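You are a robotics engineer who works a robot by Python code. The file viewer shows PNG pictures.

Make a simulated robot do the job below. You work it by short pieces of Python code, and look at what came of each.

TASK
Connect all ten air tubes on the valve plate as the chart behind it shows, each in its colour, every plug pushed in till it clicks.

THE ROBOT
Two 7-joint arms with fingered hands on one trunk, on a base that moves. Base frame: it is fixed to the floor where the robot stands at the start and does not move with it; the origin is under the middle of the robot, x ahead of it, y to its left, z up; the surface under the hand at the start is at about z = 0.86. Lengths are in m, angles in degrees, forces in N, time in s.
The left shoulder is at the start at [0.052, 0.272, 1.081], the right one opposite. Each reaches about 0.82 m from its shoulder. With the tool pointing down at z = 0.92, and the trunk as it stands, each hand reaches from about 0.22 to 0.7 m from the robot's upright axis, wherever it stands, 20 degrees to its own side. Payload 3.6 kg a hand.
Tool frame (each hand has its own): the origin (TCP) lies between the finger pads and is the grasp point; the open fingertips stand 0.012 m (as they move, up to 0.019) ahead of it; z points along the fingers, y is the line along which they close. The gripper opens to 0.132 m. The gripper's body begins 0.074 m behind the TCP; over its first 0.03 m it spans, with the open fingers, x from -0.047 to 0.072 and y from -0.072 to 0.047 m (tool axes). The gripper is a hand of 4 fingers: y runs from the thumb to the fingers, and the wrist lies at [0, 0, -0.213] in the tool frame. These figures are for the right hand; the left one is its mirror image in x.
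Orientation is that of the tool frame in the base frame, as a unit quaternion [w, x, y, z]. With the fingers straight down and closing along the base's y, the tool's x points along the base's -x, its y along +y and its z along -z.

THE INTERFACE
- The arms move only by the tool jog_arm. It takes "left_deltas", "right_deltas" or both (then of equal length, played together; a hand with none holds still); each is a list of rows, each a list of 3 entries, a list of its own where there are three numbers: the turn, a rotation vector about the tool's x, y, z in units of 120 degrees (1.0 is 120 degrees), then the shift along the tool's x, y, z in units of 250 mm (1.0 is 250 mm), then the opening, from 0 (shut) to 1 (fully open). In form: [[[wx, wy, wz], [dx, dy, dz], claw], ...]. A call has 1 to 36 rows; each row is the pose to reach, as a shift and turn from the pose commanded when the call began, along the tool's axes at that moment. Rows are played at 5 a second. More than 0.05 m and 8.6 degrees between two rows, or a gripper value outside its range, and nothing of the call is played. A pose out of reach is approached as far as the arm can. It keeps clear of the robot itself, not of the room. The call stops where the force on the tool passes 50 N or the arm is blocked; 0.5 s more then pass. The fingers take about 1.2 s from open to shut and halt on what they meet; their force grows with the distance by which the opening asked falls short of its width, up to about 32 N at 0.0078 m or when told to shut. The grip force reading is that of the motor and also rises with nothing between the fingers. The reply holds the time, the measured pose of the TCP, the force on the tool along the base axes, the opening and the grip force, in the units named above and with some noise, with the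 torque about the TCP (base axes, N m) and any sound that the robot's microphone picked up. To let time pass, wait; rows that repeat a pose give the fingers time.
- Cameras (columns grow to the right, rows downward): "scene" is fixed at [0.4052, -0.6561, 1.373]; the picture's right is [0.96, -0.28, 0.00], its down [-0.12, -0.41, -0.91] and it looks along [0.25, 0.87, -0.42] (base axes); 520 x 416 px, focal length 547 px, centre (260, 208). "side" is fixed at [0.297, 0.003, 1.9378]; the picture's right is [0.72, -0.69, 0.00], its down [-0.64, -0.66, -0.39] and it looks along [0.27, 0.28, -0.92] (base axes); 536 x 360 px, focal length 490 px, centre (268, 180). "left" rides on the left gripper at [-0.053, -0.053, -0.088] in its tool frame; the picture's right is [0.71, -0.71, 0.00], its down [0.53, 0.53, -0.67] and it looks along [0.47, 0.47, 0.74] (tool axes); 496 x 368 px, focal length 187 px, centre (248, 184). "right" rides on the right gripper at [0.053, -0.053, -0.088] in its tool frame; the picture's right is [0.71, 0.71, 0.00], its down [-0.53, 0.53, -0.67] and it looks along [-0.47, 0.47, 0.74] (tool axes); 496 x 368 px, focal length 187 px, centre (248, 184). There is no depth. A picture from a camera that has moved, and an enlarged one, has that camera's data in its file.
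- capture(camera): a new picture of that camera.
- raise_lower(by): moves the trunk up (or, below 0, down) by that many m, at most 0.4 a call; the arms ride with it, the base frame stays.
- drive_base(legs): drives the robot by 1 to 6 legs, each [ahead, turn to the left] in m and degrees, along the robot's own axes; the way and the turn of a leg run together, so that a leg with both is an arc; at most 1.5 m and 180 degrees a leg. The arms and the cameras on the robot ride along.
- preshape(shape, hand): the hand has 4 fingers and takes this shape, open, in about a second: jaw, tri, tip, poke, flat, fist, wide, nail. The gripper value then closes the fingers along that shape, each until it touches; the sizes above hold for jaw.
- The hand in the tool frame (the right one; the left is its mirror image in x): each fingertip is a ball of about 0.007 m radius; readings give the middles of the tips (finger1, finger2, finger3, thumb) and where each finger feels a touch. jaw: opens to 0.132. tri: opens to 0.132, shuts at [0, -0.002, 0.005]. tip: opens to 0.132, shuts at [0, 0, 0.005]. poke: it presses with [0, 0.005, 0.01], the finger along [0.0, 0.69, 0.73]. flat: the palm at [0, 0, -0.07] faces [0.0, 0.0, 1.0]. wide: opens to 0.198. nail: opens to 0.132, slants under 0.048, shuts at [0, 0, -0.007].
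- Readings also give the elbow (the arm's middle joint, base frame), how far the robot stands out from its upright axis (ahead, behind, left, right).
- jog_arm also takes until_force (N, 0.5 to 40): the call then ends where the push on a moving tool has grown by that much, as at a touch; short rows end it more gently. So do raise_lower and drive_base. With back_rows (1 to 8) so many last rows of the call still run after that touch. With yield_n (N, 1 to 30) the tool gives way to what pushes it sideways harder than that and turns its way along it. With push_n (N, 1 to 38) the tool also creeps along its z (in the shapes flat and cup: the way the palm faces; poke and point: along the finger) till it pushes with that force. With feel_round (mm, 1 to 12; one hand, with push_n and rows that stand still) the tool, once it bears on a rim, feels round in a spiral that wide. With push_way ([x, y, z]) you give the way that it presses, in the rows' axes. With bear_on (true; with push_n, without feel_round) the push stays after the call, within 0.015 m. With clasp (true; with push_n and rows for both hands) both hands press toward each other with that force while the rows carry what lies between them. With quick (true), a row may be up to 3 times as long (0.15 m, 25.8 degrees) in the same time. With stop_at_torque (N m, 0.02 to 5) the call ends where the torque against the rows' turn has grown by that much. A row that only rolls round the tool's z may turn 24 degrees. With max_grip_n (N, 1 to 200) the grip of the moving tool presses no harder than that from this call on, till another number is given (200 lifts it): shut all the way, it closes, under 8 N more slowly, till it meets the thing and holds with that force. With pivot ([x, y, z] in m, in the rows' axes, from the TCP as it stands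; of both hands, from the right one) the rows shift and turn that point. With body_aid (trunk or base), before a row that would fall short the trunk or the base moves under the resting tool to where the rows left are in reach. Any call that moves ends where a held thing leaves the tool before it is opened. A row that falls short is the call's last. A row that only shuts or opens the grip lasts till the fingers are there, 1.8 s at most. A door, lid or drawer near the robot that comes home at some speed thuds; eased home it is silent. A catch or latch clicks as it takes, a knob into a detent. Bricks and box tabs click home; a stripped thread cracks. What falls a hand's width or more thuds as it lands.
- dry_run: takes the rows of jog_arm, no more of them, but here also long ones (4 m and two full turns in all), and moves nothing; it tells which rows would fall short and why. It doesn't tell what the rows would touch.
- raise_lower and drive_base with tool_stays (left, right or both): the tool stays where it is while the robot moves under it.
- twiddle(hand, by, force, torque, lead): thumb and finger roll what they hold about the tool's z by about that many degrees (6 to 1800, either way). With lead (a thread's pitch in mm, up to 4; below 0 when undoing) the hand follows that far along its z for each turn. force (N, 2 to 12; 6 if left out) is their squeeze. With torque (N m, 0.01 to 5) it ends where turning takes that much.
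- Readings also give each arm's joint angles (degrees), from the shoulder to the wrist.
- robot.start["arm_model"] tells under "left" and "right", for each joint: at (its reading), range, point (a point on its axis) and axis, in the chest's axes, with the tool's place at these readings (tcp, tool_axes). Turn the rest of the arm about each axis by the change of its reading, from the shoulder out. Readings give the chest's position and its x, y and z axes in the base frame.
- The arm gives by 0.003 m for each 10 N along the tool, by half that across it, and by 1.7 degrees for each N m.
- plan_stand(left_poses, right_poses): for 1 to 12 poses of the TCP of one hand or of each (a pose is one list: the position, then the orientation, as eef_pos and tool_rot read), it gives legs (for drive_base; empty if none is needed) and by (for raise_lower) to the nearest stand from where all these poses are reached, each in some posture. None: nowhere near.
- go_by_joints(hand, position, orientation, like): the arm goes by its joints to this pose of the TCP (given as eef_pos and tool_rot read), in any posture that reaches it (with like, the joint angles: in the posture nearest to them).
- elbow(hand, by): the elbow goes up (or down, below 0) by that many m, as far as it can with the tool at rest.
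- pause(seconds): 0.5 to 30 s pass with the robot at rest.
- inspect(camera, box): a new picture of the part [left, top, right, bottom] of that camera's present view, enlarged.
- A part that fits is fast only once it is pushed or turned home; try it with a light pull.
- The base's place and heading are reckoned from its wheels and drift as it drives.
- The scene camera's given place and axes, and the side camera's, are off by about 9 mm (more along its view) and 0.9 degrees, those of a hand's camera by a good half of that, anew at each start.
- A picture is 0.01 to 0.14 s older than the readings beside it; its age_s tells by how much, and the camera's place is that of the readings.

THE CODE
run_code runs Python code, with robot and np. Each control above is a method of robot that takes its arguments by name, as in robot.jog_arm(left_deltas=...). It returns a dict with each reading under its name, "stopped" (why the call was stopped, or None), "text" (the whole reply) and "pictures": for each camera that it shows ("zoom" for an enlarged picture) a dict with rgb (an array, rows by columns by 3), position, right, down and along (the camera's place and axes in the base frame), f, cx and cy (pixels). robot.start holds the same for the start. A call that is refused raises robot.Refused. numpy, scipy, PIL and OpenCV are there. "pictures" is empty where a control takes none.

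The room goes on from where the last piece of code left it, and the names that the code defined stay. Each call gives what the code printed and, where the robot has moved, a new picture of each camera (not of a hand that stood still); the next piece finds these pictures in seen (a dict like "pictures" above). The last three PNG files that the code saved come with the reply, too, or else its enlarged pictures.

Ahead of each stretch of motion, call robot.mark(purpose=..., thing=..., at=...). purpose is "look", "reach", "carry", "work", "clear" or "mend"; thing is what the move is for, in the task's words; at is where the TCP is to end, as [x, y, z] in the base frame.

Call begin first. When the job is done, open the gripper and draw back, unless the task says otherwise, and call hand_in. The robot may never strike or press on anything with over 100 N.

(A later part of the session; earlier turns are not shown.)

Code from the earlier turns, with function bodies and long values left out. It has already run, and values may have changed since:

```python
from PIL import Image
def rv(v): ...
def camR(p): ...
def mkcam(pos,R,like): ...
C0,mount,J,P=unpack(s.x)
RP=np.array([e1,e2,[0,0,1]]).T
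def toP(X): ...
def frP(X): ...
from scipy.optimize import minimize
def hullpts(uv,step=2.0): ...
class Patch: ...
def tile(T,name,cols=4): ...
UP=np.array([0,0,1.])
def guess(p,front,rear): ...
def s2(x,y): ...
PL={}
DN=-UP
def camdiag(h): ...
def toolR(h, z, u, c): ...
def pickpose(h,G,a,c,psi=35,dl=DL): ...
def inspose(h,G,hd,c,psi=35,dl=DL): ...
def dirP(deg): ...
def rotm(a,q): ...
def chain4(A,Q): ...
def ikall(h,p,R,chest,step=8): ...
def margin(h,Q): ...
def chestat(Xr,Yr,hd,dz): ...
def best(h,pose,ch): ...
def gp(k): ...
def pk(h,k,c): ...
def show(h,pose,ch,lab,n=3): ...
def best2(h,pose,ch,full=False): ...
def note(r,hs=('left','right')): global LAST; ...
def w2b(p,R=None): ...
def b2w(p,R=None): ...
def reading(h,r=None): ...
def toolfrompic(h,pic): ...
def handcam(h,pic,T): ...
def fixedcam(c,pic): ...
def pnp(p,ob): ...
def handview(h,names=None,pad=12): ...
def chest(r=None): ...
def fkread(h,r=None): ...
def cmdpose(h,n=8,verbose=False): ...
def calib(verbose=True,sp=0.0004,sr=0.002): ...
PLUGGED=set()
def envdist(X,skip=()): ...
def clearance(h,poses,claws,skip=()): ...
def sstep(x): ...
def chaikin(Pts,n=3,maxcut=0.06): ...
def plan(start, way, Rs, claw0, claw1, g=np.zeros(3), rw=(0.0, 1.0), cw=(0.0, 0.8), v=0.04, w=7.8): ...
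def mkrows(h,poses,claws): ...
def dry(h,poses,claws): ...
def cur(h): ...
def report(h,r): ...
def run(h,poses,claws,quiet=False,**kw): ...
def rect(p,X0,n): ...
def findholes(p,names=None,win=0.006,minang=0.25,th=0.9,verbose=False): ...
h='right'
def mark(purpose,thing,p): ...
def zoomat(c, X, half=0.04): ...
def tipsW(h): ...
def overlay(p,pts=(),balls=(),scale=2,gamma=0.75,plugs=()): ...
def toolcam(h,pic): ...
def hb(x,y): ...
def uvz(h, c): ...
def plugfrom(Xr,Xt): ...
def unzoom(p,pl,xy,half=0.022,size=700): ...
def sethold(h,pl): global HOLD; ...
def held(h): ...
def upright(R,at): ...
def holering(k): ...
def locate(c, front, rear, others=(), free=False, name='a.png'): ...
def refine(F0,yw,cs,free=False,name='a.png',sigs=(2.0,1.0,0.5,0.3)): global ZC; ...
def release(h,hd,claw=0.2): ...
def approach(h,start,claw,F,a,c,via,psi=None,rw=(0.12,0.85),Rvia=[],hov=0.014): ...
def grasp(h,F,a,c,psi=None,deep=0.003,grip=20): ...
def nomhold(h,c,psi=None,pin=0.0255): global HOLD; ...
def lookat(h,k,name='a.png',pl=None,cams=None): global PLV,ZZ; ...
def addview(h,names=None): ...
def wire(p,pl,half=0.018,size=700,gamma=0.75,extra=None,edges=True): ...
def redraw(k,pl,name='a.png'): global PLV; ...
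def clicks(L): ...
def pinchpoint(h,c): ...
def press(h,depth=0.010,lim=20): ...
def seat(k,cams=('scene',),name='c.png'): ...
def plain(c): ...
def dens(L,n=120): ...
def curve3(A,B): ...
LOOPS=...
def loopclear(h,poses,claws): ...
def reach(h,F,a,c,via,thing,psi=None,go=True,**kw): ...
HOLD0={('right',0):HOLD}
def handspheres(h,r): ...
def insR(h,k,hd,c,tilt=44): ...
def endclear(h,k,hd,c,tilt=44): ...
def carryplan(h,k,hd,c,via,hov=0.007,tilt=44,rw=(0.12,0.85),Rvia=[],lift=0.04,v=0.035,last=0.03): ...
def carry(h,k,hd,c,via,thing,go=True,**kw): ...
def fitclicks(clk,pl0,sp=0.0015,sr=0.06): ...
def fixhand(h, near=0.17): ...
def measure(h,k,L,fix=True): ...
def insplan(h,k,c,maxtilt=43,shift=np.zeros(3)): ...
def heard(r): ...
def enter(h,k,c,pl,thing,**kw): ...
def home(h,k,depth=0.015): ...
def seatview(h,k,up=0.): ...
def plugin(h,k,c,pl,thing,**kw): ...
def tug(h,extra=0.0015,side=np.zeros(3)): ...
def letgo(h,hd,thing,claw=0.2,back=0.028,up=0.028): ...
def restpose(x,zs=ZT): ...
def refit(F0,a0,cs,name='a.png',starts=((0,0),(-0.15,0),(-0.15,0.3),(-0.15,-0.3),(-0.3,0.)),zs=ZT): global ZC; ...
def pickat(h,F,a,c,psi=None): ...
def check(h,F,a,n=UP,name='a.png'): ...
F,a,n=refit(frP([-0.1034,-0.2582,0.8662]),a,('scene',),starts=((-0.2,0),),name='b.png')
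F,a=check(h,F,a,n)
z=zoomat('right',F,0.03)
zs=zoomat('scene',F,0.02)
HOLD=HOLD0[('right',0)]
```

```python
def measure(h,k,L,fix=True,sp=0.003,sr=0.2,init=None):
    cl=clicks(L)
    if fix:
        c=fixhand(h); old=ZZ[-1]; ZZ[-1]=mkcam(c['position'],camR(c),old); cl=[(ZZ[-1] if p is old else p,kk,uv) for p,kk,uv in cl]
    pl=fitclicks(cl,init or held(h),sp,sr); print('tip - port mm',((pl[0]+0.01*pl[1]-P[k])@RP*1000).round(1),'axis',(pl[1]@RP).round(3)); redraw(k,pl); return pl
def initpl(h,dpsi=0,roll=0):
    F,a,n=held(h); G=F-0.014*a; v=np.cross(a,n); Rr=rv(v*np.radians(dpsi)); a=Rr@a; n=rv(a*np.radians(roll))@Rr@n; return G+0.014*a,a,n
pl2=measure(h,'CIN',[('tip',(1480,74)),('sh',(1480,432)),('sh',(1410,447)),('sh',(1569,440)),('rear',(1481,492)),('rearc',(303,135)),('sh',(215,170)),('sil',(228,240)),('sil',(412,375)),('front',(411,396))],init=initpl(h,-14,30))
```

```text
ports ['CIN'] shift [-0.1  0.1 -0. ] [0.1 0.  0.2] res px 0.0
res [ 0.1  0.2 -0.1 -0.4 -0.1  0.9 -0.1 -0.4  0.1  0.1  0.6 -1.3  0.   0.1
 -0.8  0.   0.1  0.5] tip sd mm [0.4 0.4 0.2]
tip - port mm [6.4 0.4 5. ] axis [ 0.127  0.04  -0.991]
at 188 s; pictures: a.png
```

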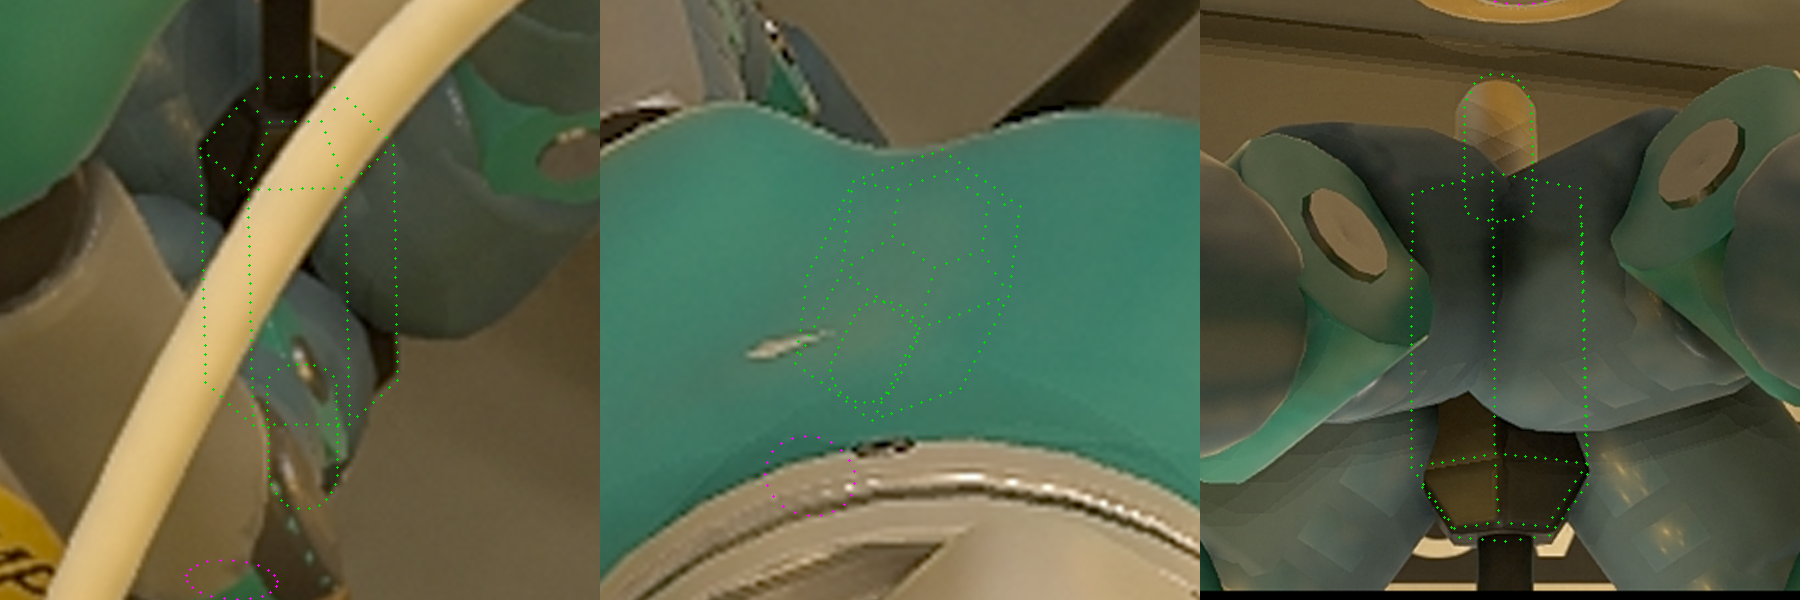

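```python
_ins=insplan
def insplan(h,k,c,maxtilt=43,shift=np.zeros(3)):
    global EX; R1=upright(cur(h)[1],HOLD[1]); EX=max(0,np.degrees(np.arccos(R1[:,2]@DN))-maxtilt); return _ins(h,k,c,maxtilt,shift)
def handdir(h): z=cur(h)[1][:,2].copy(); z[2]=0; return -z/np.linalg.norm(z)
def home(h,k,depth=0.0135):
    global SIDE; p,R=cur(h); n=int(round(depth/0.0015)); SIDE=handdir(h)*(0.0012+0.00022*EX)
    po=[(p-depth*(i/n)*UP+min(1,2*i/n)*SIDE,R) for i in range(1,n+1)]; po.append(po[-1])
    r=run(h,po,[0]*len(po),until_force=24,max_grip_n=200); print('   tips',r[h+'_fingertips']); return r
def finish(h,k):
    r=tug(h,side=-0.8*SIDE); seatview(h,k)
    if r[h+'_wrist_force'][2]>-1.2: print('PULL NOT FELT'); return False
    PLUGGED.add(k); return True
def plugin(h,k,c,pl,thing,**kw):
    r=enter(h,k,c,pl,thing,**kw)
    if r['stopped'] or r[h+'_wrist_force'][2]>5.5: print('NOT IN'); lookat(h,k); return False
    if not heard(r): r=home(h,k)
    if not heard(r): print('NO SNAP'); seatview(h,k); return False
    return finish(h,k)
ok=plugin(h,'CIN',0,pl2,'black tube plug into CLAMP IN'); print(ok)
```

```text
lever 0.0264 hand tilt 34.4 left to the hole 0
11 tip 10 CIN@10, dip 18 block@10
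t 191.0 stop None | F [-0.5  1.1  2.9] w 0.0209 grip 20.0 | q [97.5, 3.1, -95.9, 39.0, 86.6, -47.7, -2.9] elbow [-0.18 -0.32  1.17]
   > right_touch: [-, [-0.0027, 0.0108, 0.0027], [-0.012, 0.0011, 0.0024], -]
   > right joints allow a turn about the tool's z of: [170.0, -160.0]
   cmd-aim mm [-0.2  0.1 -0.1] read-cmd [-0.4  0.1  1.4]
t 194.2 stop None | F [ 0.3  1.  11.9] w 0.0213 grip 31.7 | q [96.6, 2.8, -96.4, 39.1, 85.3, -46.6, -1.8] elbow [-0.18 -0.32  1.16]
   > right_touch: [-, [-0.0018, 0.011, 0.0031], [-0.011, 0.0017, 0.0043], -]
   > right joints allow a turn about the tool's z of: [170.0, -170.0]
   > heard: snap
   cmd-aim mm [ 0.2  0.  -0.2] read-cmd [1.4 0.9 6.3]
   tips [[0.0039, 0.0005, -0.0024], [-0.0001, 0.0131, 0.0019], [-0.0133, 0.0005, 0.0026], [0.0008, -0.0041, -0.0012]]
t 196.3 stop None | F [ 2.7  1.4 -1.2] w 0.0213 grip 32.2 | q [96.7, 2.7, -95.6, 38.5, 86.0, -47.6, -3.0] elbow [-0.18 -0.31  1.16]
   > right_touch: [-, [-0.0024, 0.0111, 0.0031], [-0.011, 0.0024, 0.0044], -]
   > right joints allow a turn about the tool's z of: [170.0, -170.0]
   cmd-aim mm [ 0.2 -0.1  0.1] read-cmd [ 0.4  0.7 -1.3]
True
at 197 s; pictures: scene, right, side, a.png
```

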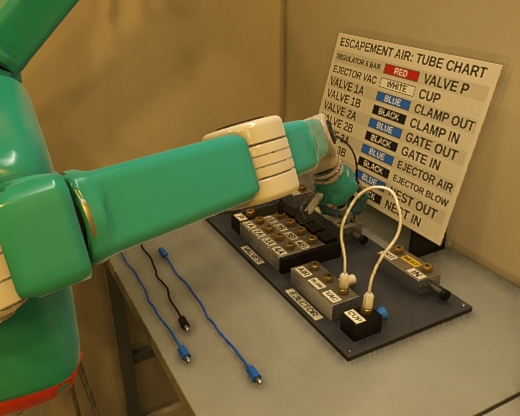

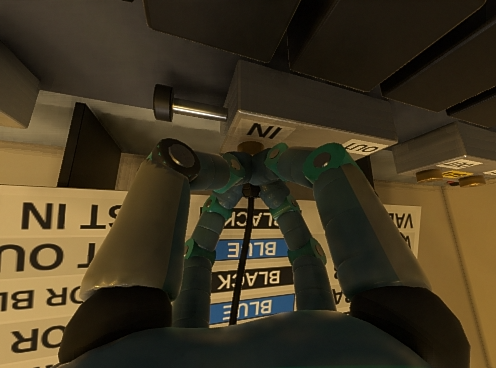

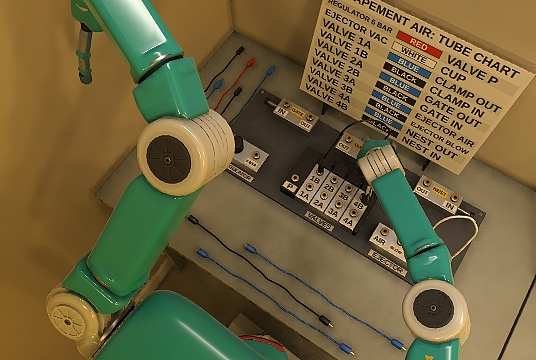

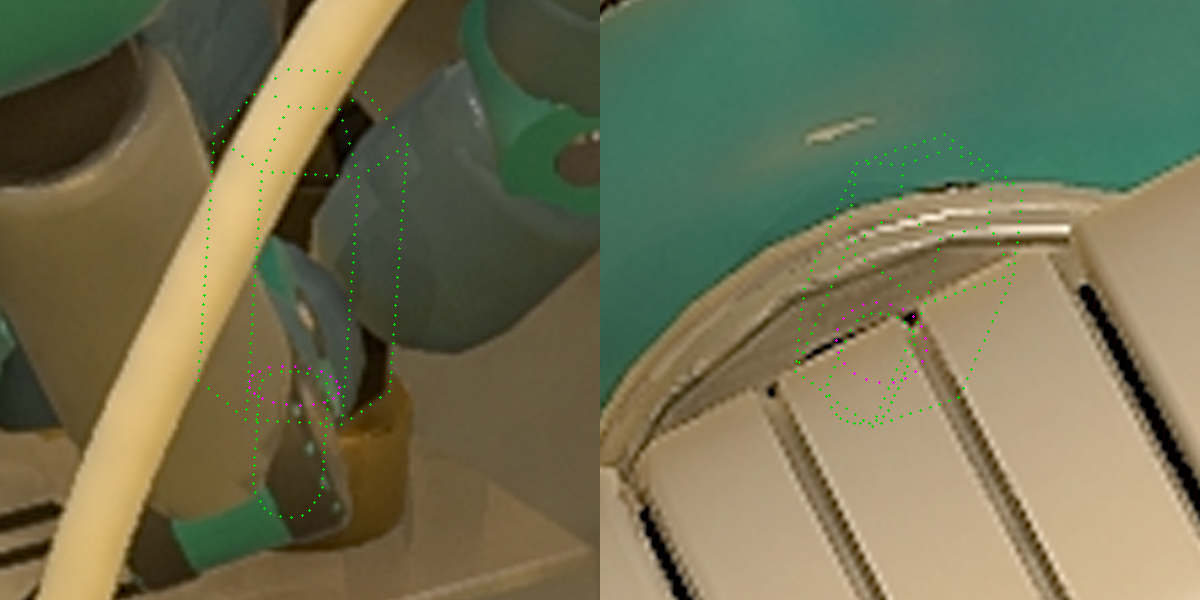

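```python
r=letgo(h,handdir(h),'black tube plug in CLAMP IN'); seat('CIN',('scene','right'))
F,a=refine(PL['F2r'][0],np.arctan2(PL['F2r'][1][1],PL['F2r'][1][0]),('scene','side'),sigs=(0.8,0.3),name='b.png')
for ps in(42,46,50):
    print(ps,best2(h,w2b(*pickat(h,F,a,0,ps)),chest(),True))
    reach(h,F,a,0,[frP([0.03,-0.13,0.97]),frP([-0.15,-0.19,0.96])],'',psi=ps,go=False,rw=(0.35,0.9))
```

```text
t 204.2 stop None | F [-0.2 -1.   0. ] w 0.0257 grip 0.0 | q [101.4, 11.0, -98.5, 56.3, 83.0, -48.2, 9.1] elbow [-0.17 -0.35  1.2 ]
   > right joints allow a turn about the tool's z of: [160.0, -180.0]
   cmd-aim mm [-0.4  0.1  0.3] read-cmd [ 0.3 -0.2 -1.6]
front [-0.228  -0.1906  0.8662] yaw -94.4 pitch 0.0 roll 0.0 score 0.439
42 (13, array([ 115,   -9, -114,   83,  124,  -92,  -38]), array([-0.22, -0.23,  1.22]))
21 tip 14 table@20, dip 14 table@20, mid 20 table@20 | loops clear | right hand would fall short: row 19, 20, 21 (row 19: the arm would meet the robot's body; short by 0.009 m and 3.0 degrees; the last pose is in reach with the trunk moved by -0.2 m; with body_aid the robot looks for a place from which the rows are in reach)
46 (16, array([ 105,   -3, -104,   87,  111,  -99,  -31]), array([-0.19, -0.28,  1.19]))
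21 tip 14 table@20, dip 16 table@20 | loops clear | every row is in reach
50 (20, array([ 106,    0, -104,   91,  111,  -94,  -30]), array([-0.19, -0.29,  1.2 ]))
20 tip 14 table@19, dip 17 table@19 | loops clear | every row is in reach
at 204 s; pictures: scene, right, side, c.png, b.png
```

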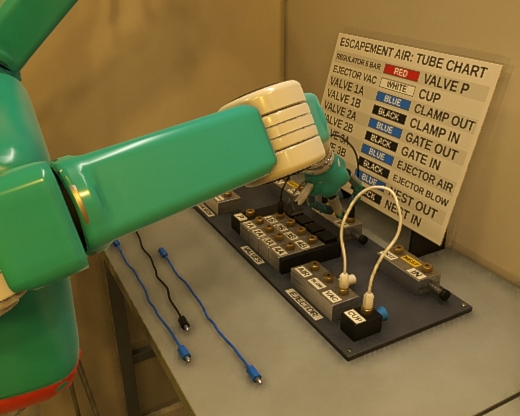

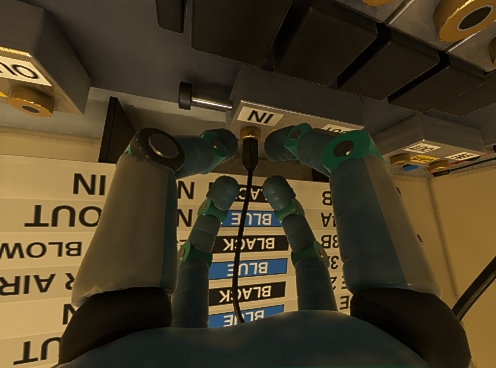

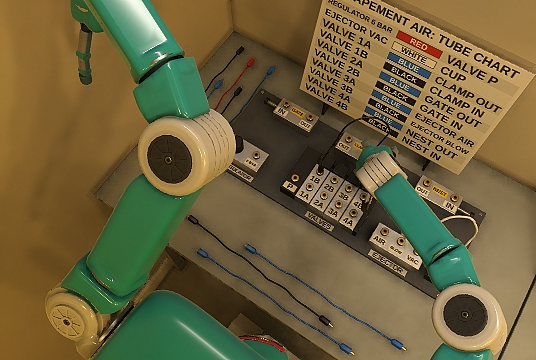

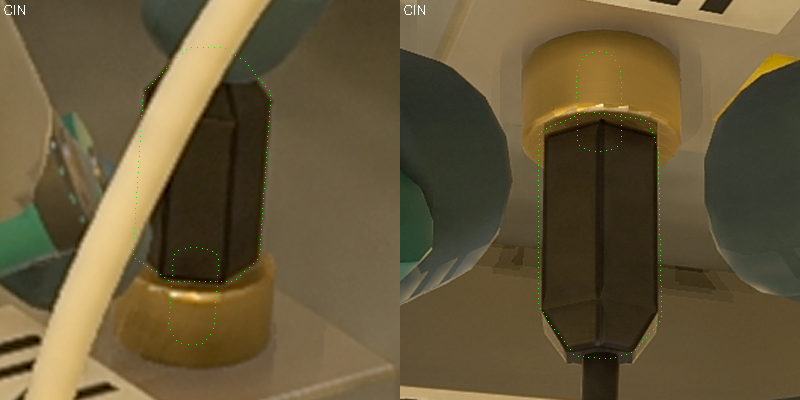

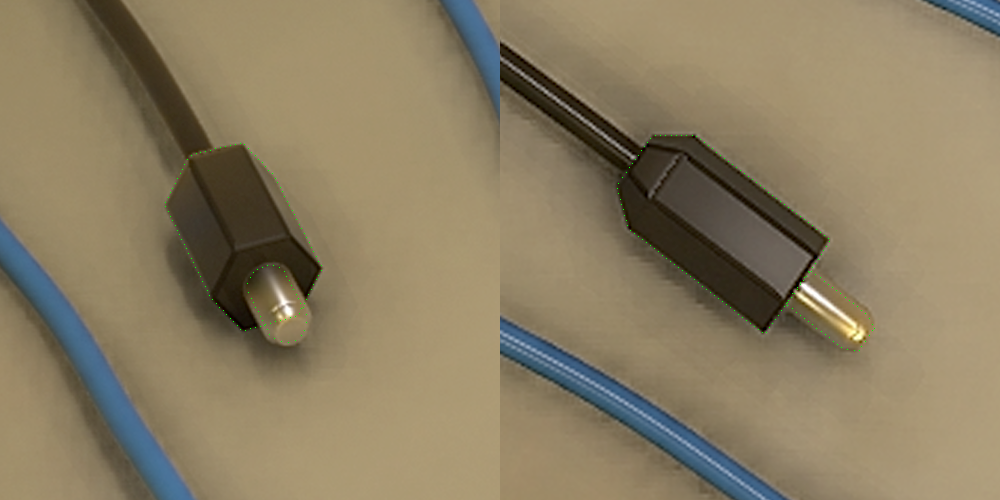

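```python
r=reach(h,F,a,0,[frP([0.03,-0.13,0.97]),frP([-0.15,-0.19,0.96])],'second black tube, first plug',psi=49,rw=(0.35,0.9))
F,a=check(h,F,a)
```

```text
20 tip 14 table@19, dip 16 table@19 | loops clear | every row is in reach
t 209.0 stop None | F [-0.6  0.9  0.9] w 0.0293 grip 0.1 | q [102.7, 1.5, -98.1, 91.4, 107.9, -101.7, -28.0] elbow [-0.18 -0.3   1.19]
   > right joints allow a turn about the tool's z of: [10.0, -140.0]
   cmd-aim mm [ 0.3 -0.2 -0.1] read-cmd [-1.3 -0.5  0.6]
   moved mm [0.1 0.4 0. ] deg 0.5 score 0.339
at 209 s; pictures: scene, right, side, a.png
```

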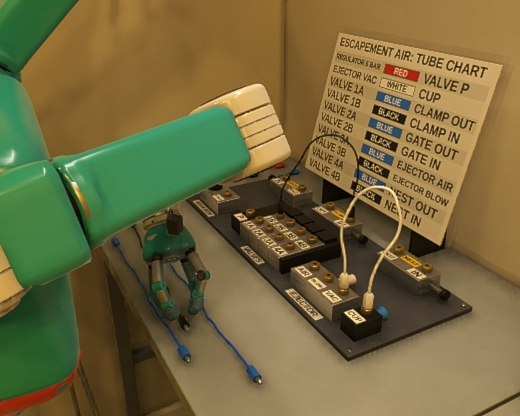

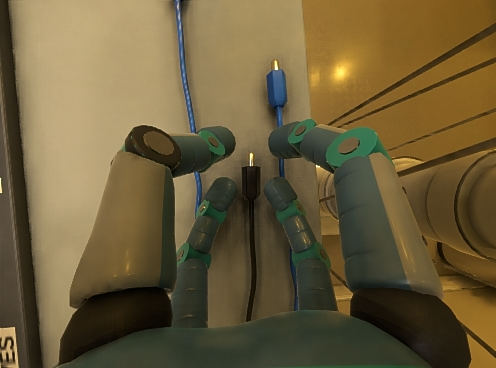

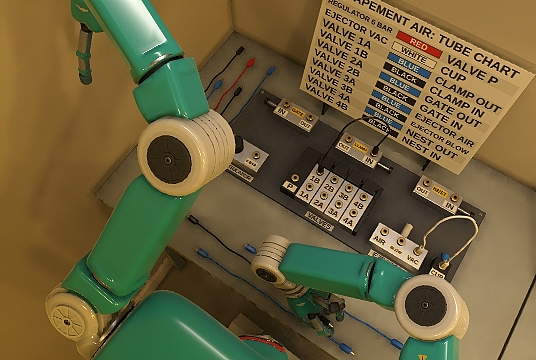

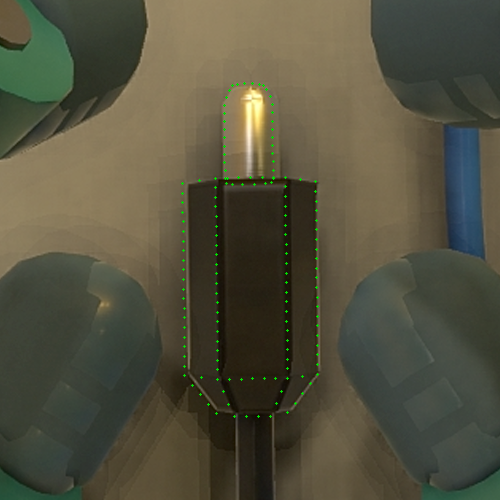

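```python
LOOPS['1B']=curve3([(281,205),(283,190),(295,163),(315,143),(335,135),(350,143),(357,160),(355,185),(352,203)],[(320,167),(327,152),(340,133),(352,122),(364,120),(372,128),(374,142),(372,152)])
print(toP(LOOPS['1B'])[::3].round(3).tolist())
r=grasp(h,F,a,0,psi=49,deep=0.002)
z=zoomat('right',F,0.03); zs=zoomat('scene',F,0.02); tile([overlay(z,scale=1)[:368,:496],overlay(zs,scale=1)[:368,:496]],'c.png',2)
HOLD=HOLD0[('right',0)]
for hd in(170,180,190): endclear(h,'4B',dirP(hd),0,42)
carry(h,'4B',dirP(178),0,[frP([-0.15,-0.17,0.935]),frP([-0.04,-0.125,0.95])],'',go=False,tilt=42,rw=(0.05,0.7),lift=0.03)
```

```text
[[0.049, 0.003, 0.924], [0.054, 0.0, 0.962], [0.069, -0.002, 0.994], [0.088, -0.007, 1.021], [0.108, -0.017, 1.045], [0.115, -0.058, 1.069], [0.134, -0.066, 1.056], [0.156, -0.063, 1.022], [0.172, -0.056, 0.984], [0.179, -0.055, 0.948]]
t 221.3 stop None | F [0.1 1.2 1.5] w 0.0182 grip 19.8 | q [99.4, 0.1, -98.9, 89.6, 104.8, -101.9, -28.3] elbow [-0.19 -0.3   1.18]
   > left_mean force: [-0.09, -0.07, 0.13]
   > right_mean force: [0.74, 0.14, 2.12]
   > right_touch: [-, [-0.0042, 0.0104, 0.01], [-0.0127, 0.0041, 0.0096], -]
   > right joints allow a turn about the tool's z of: [10.0, -140.0]
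   cmd-aim mm [-0.   0.3  0.2] read-cmd [-0.5  0.1  2.7]
   tips [[0.002, -0.0002, -0.002], [0.0002, 0.0137, 0.0041], [-0.0141, 0.0002, 0.0041], [0.0006, -0.0062, 0.0016]]
4B seated: mid 1 3A@0, tip 3 4B@0, pip 3 3A@0, dip 4 4A@0 | loops clear | (33, array([ 96,  10, -94,  79,  53, -77,  61]), array([-0.17, -0.35,  1.18]))
4B seated: tip 3 4B@0, mid 4 3A@0, pip 4 3A@0, dip 7 block@0 | loops clear | (38, array([ 95,  15, -94,  85,  50, -71,  55]), array([-0.17, -0.38,  1.18]))
4B seated: mid 2 4A@0, tip 3 4B@0, dip 3 4A@0, pip 11 3A@0 | loops clear | (42, array([ 94,  20, -94,  90,  47, -64,  48]), array([-0.16, -0.41,  1.18]))
22 tip 16 4B@19, mid 20 3A@19 | loops clear | every row is in reach
at 223 s; pictures: scene, right, side, c.png
```

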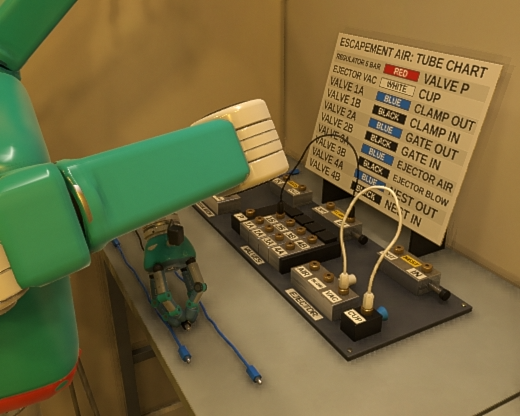

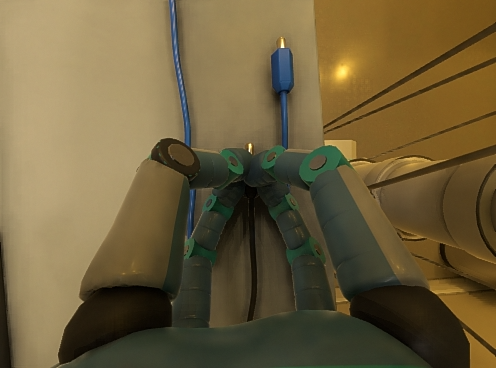

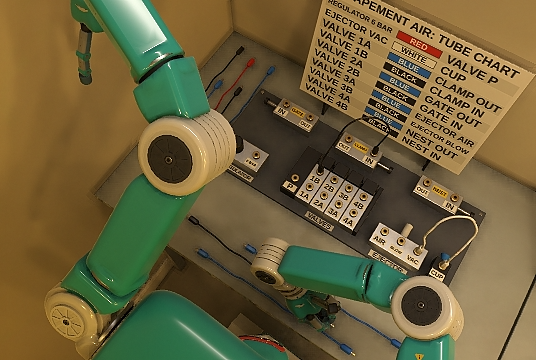

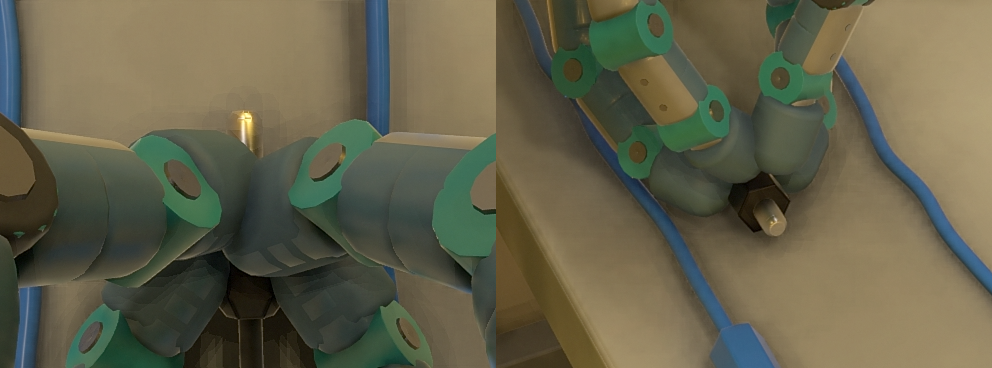

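```python
r=carry(h,'4B',dirP(178),0,[frP([-0.15,-0.17,0.935]),frP([-0.04,-0.125,0.95])],'second black tube, first plug to VALVE 4B',tilt=42,rw=(0.05,0.7),lift=0.03)
```

```text
22 tip 16 4B@19, mid 20 3A@19 | loops clear | every row is in reach
t 230.0 stop None | F [-0.  -1.1  0.3] w 0.0181 grip 20.8 | q [102.6, 15.0, -98.6, 85.1, 57.1, -68.2, 58.4] elbow [-0.17 -0.37  1.21]
   > right_touch: [-, [-0.0035, 0.0106, 0.0089], [-0.0117, 0.0026, 0.008], -]
   > right joints allow a turn about the tool's z of: [160.0, -120.0]
   cmd-aim mm [-0.2 -0.2  0. ] read-cmd [ 0.6  0.3 -2.4]
   tips [[0.002, -0.0002, -0.002], [-0.0001, 0.012, 0.0047], [-0.0141, 0.0002, 0.0041], [0.0006, -0.0062, 0.0016]]
at 231 s; pictures: scene, right, side, a.png
```

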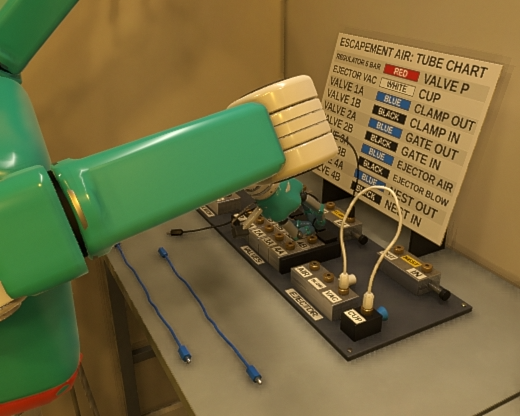

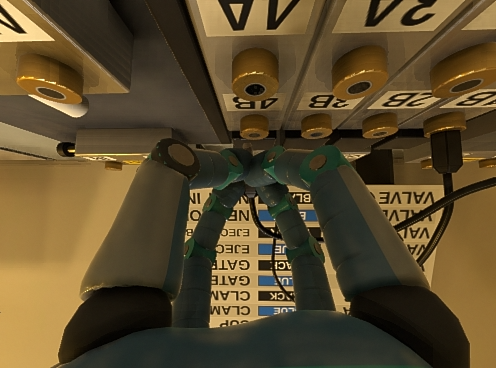

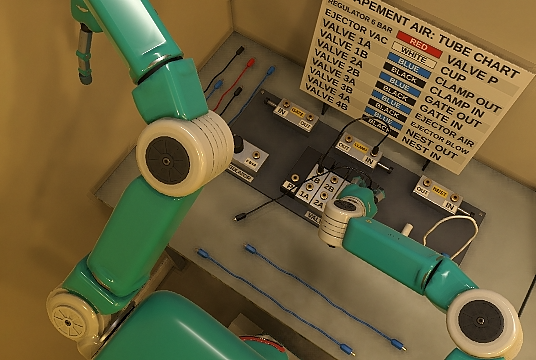

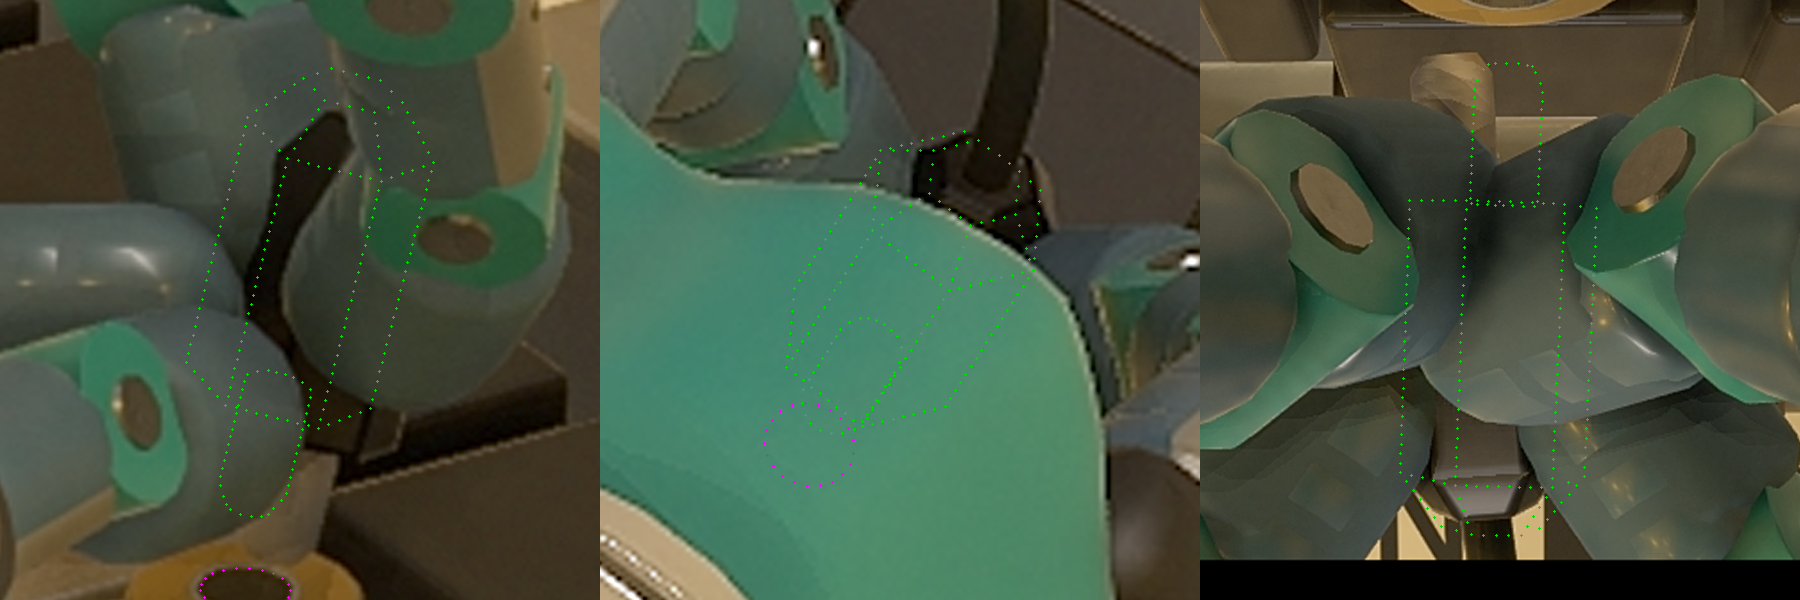

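```python
pl2=measure(h,'4B',[('tip',(1447,64)),('sh',(1432,480)),('sh',(1528,474)),('rear',(1455,517)),('rear',(1511,515)),('pinsil',(333,490)),('pinsil',(325,535)),('front',(352,455)),('front',(402,437)),('sh',(280,155)),('rearc',(990,175)),('sh',(968,133)),('sh',(1040,160))])
```

```text
ports ['2A', '3A', '4A', '2B', '3B', '4B', 'AIR'] shift [ 0.2  0.  -1.6] [-3.2 -1.8  2.9] res px 2.3
res [ 0.2  0.3 -0.1 -0.1 -0.1 -0.2  0.3  0.3 -0.2  0.2  0.1  0.2  0.9  0.4
  0.1  0.5 -0.4 -0.2 -0.3 -0.5 -0.3 -0.2  0.7  1.1] tip sd mm [0.3 0.3 0.1]
tip - port mm [ 0.2 -4.4  4.8] axis [-0.259 -0.069 -0.963]
at 238 s; pictures: a.png
```

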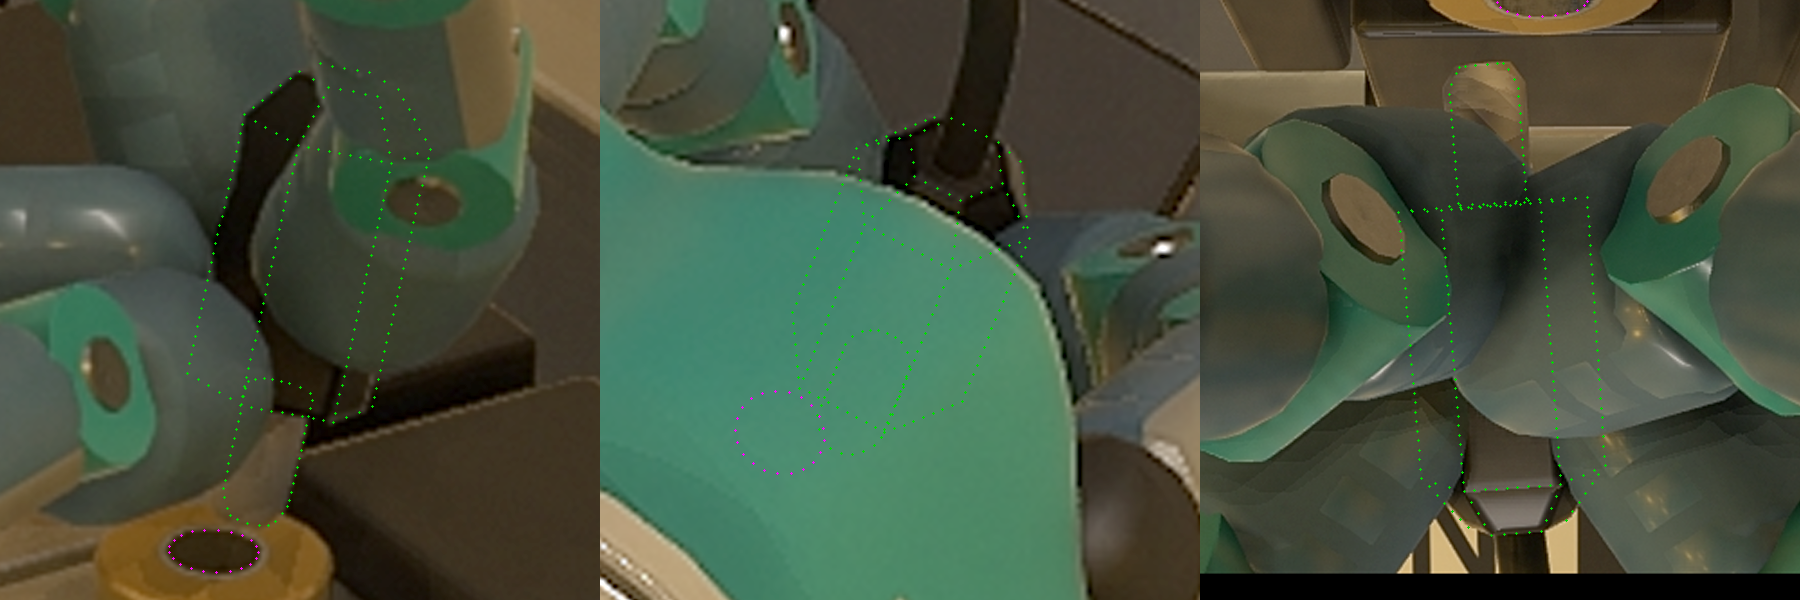

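```python
ok=plugin(h,'4B',0,pl2,'black tube plug into VALVE 4B',maxtilt=44); print(ok)
```

```text
lever 0.0244 hand tilt 57.0 left to the hole 13.0
10 dip 9 4A@9, tip 9 4B@6, mid 9 3A@9, pip 12 3A@9
t 240.4 stop None | F [4.3 1.5 2.1] w 0.0179 grip 20.1 | q [101.2, 15.6, -99.5, 88.1, 51.6, -67.1, 65.4] elbow [-0.17 -0.37  1.2 ]
   > right_touch: [-, [-0.0038, 0.011, 0.0092], [-0.0115, 0.003, 0.0085], -]
   > right joints allow a turn about the tool's z of: [160.0, -100.0]
   cmd-aim mm [-0.3 -0.   0.3] read-cmd [ 1.6 -0.4  0.9]
t 243.5 stop None | F [ 6.4 -0.2 13.8] w 0.0178 grip 32.1 | q [100.2, 15.1, -100.1, 88.3, 49.5, -67.5, 67.0] elbow [-0.17 -0.37  1.2 ]
   > right_touch: [-, [-0.004, 0.0129, 0.0093], [-0.0107, 0.0021, 0.0077], -]
   > right joints allow a turn about the tool's z of: [160.0, -90.0]
   > heard: snap
   cmd-aim mm [ 0.5  0.  -0.6] read-cmd [ 3.8 -0.9  7.1]
   tips [[0.0003, -0.0003, -0.0034], [-0.0003, 0.0125, 0.0044], [-0.0121, -0.0003, 0.0029], [-0.0006, -0.0068, -0.0001]]
t 245.3 stop None | F [ 3.2 -0.3 -1.4] w 0.0178 grip 31.8 | q [100.3, 15.2, -99.7, 88.0, 50.9, -67.3, 65.7] elbow [-0.17 -0.37  1.2 ]
   > right_touch: [-, [-0.0042, 0.0114, 0.0094], [-0.0109, 0.0032, 0.0077], -]
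   > right joints allow a turn about the tool's z of: [160.0, -100.0]
   cmd-aim mm [-0.  -0.   0.2] read-cmd [ 0.7 -0.9 -1.7]
True
at 247 s; pictures: scene, right, side, a.png
```

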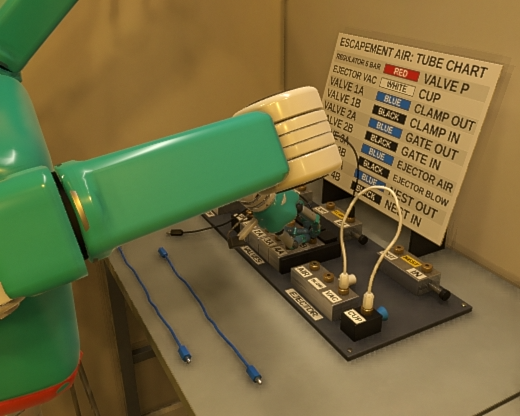

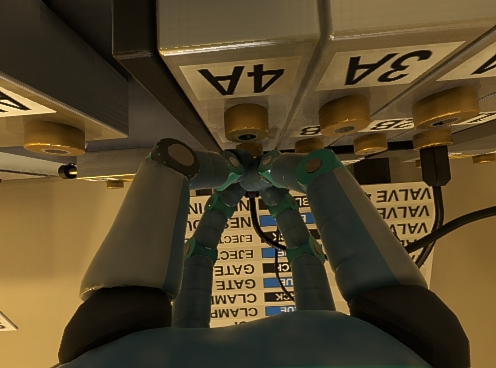

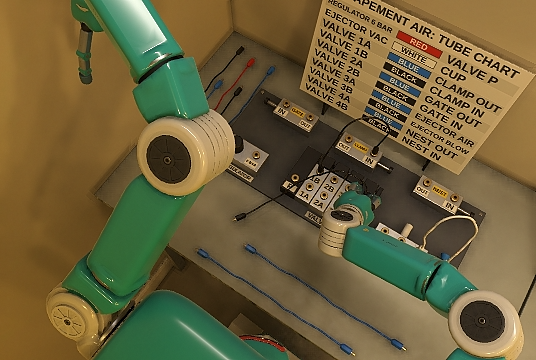

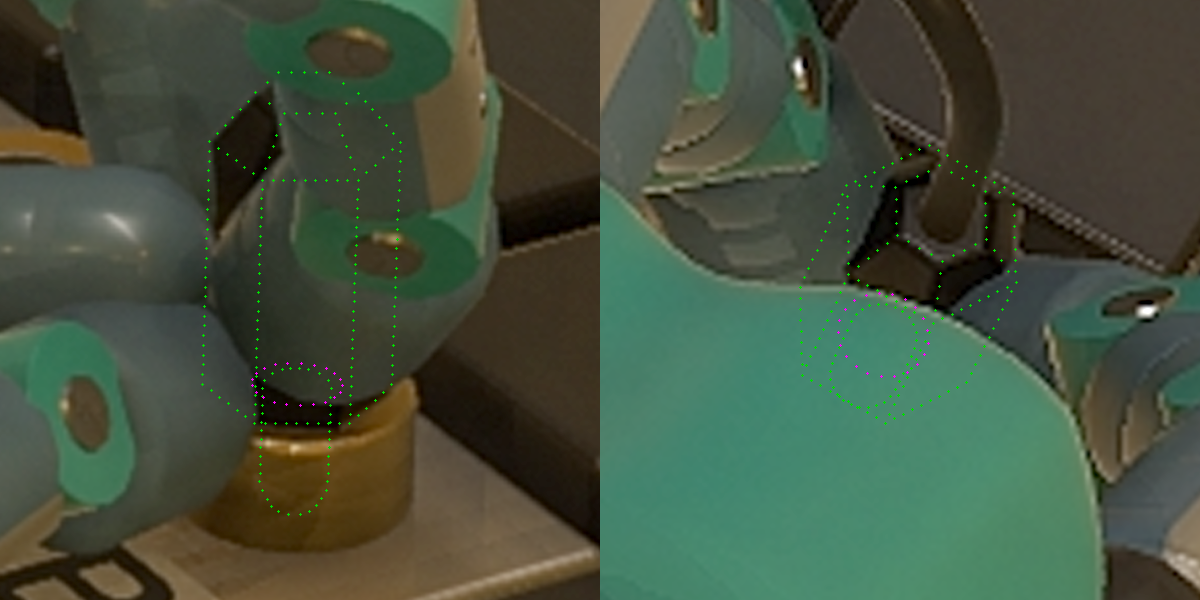

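```python
r=letgo(h,handdir(h),'black tube plug in VALVE 4B'); seat('4B',('scene','right'))
F0,yw=guess(plain('side'),(236,220),(245,214)); a0=np.array([np.cos(yw),np.sin(yw),0])
F,a,n=refit(F0,a0,('scene','side'))
for ps in(40,45,50): pp=pickat(h,F,a,0,ps); print(ps,clearance(h,[pp],[0.235]),'|',loopclear(h,[pp],[0.235]),best2(h,w2b(*pp),chest(),True))
z3=zoomat('side',frP([-0.03,0.0,0.92]),0.13); Image.fromarray(overlay(z3)).save('b.png')
```

```text
t 249.3 stop None | F [-0.   0.7 -0.1] w 0.0273 grip 0.0 | q [103.2, 18.0, -97.0, 96.0, 52.7, -72.2, 68.2] elbow [-0.17 -0.38  1.22]
   > right joints allow a turn about the tool's z of: [160.0, -110.0]
   cmd-aim mm [ 0.1  0.  -0.1] read-cmd [-0.4 -1.6 -0.2]
front [-0.1446  0.106   0.8662] yaw 147.1 pitch -2.8 roll -0.1 score 0.478
40 tip 0 table@0, dip 1 table@0, mid 5 table@0, pip 10 table@0 | 1B loop 20 wrist@0 (-1, None, None)
45 tip 0 table@0, dip 2 table@0, mid 8 table@0, pip 14 table@0 | loops clear (-1, None, None)
50 tip 0 table@0, dip 3 table@0, mid 10 table@0, pip 17 table@0 | loops clear (-1, None, None)
at 249 s; pictures: scene, right, side, c.png, a.png, b.png
```

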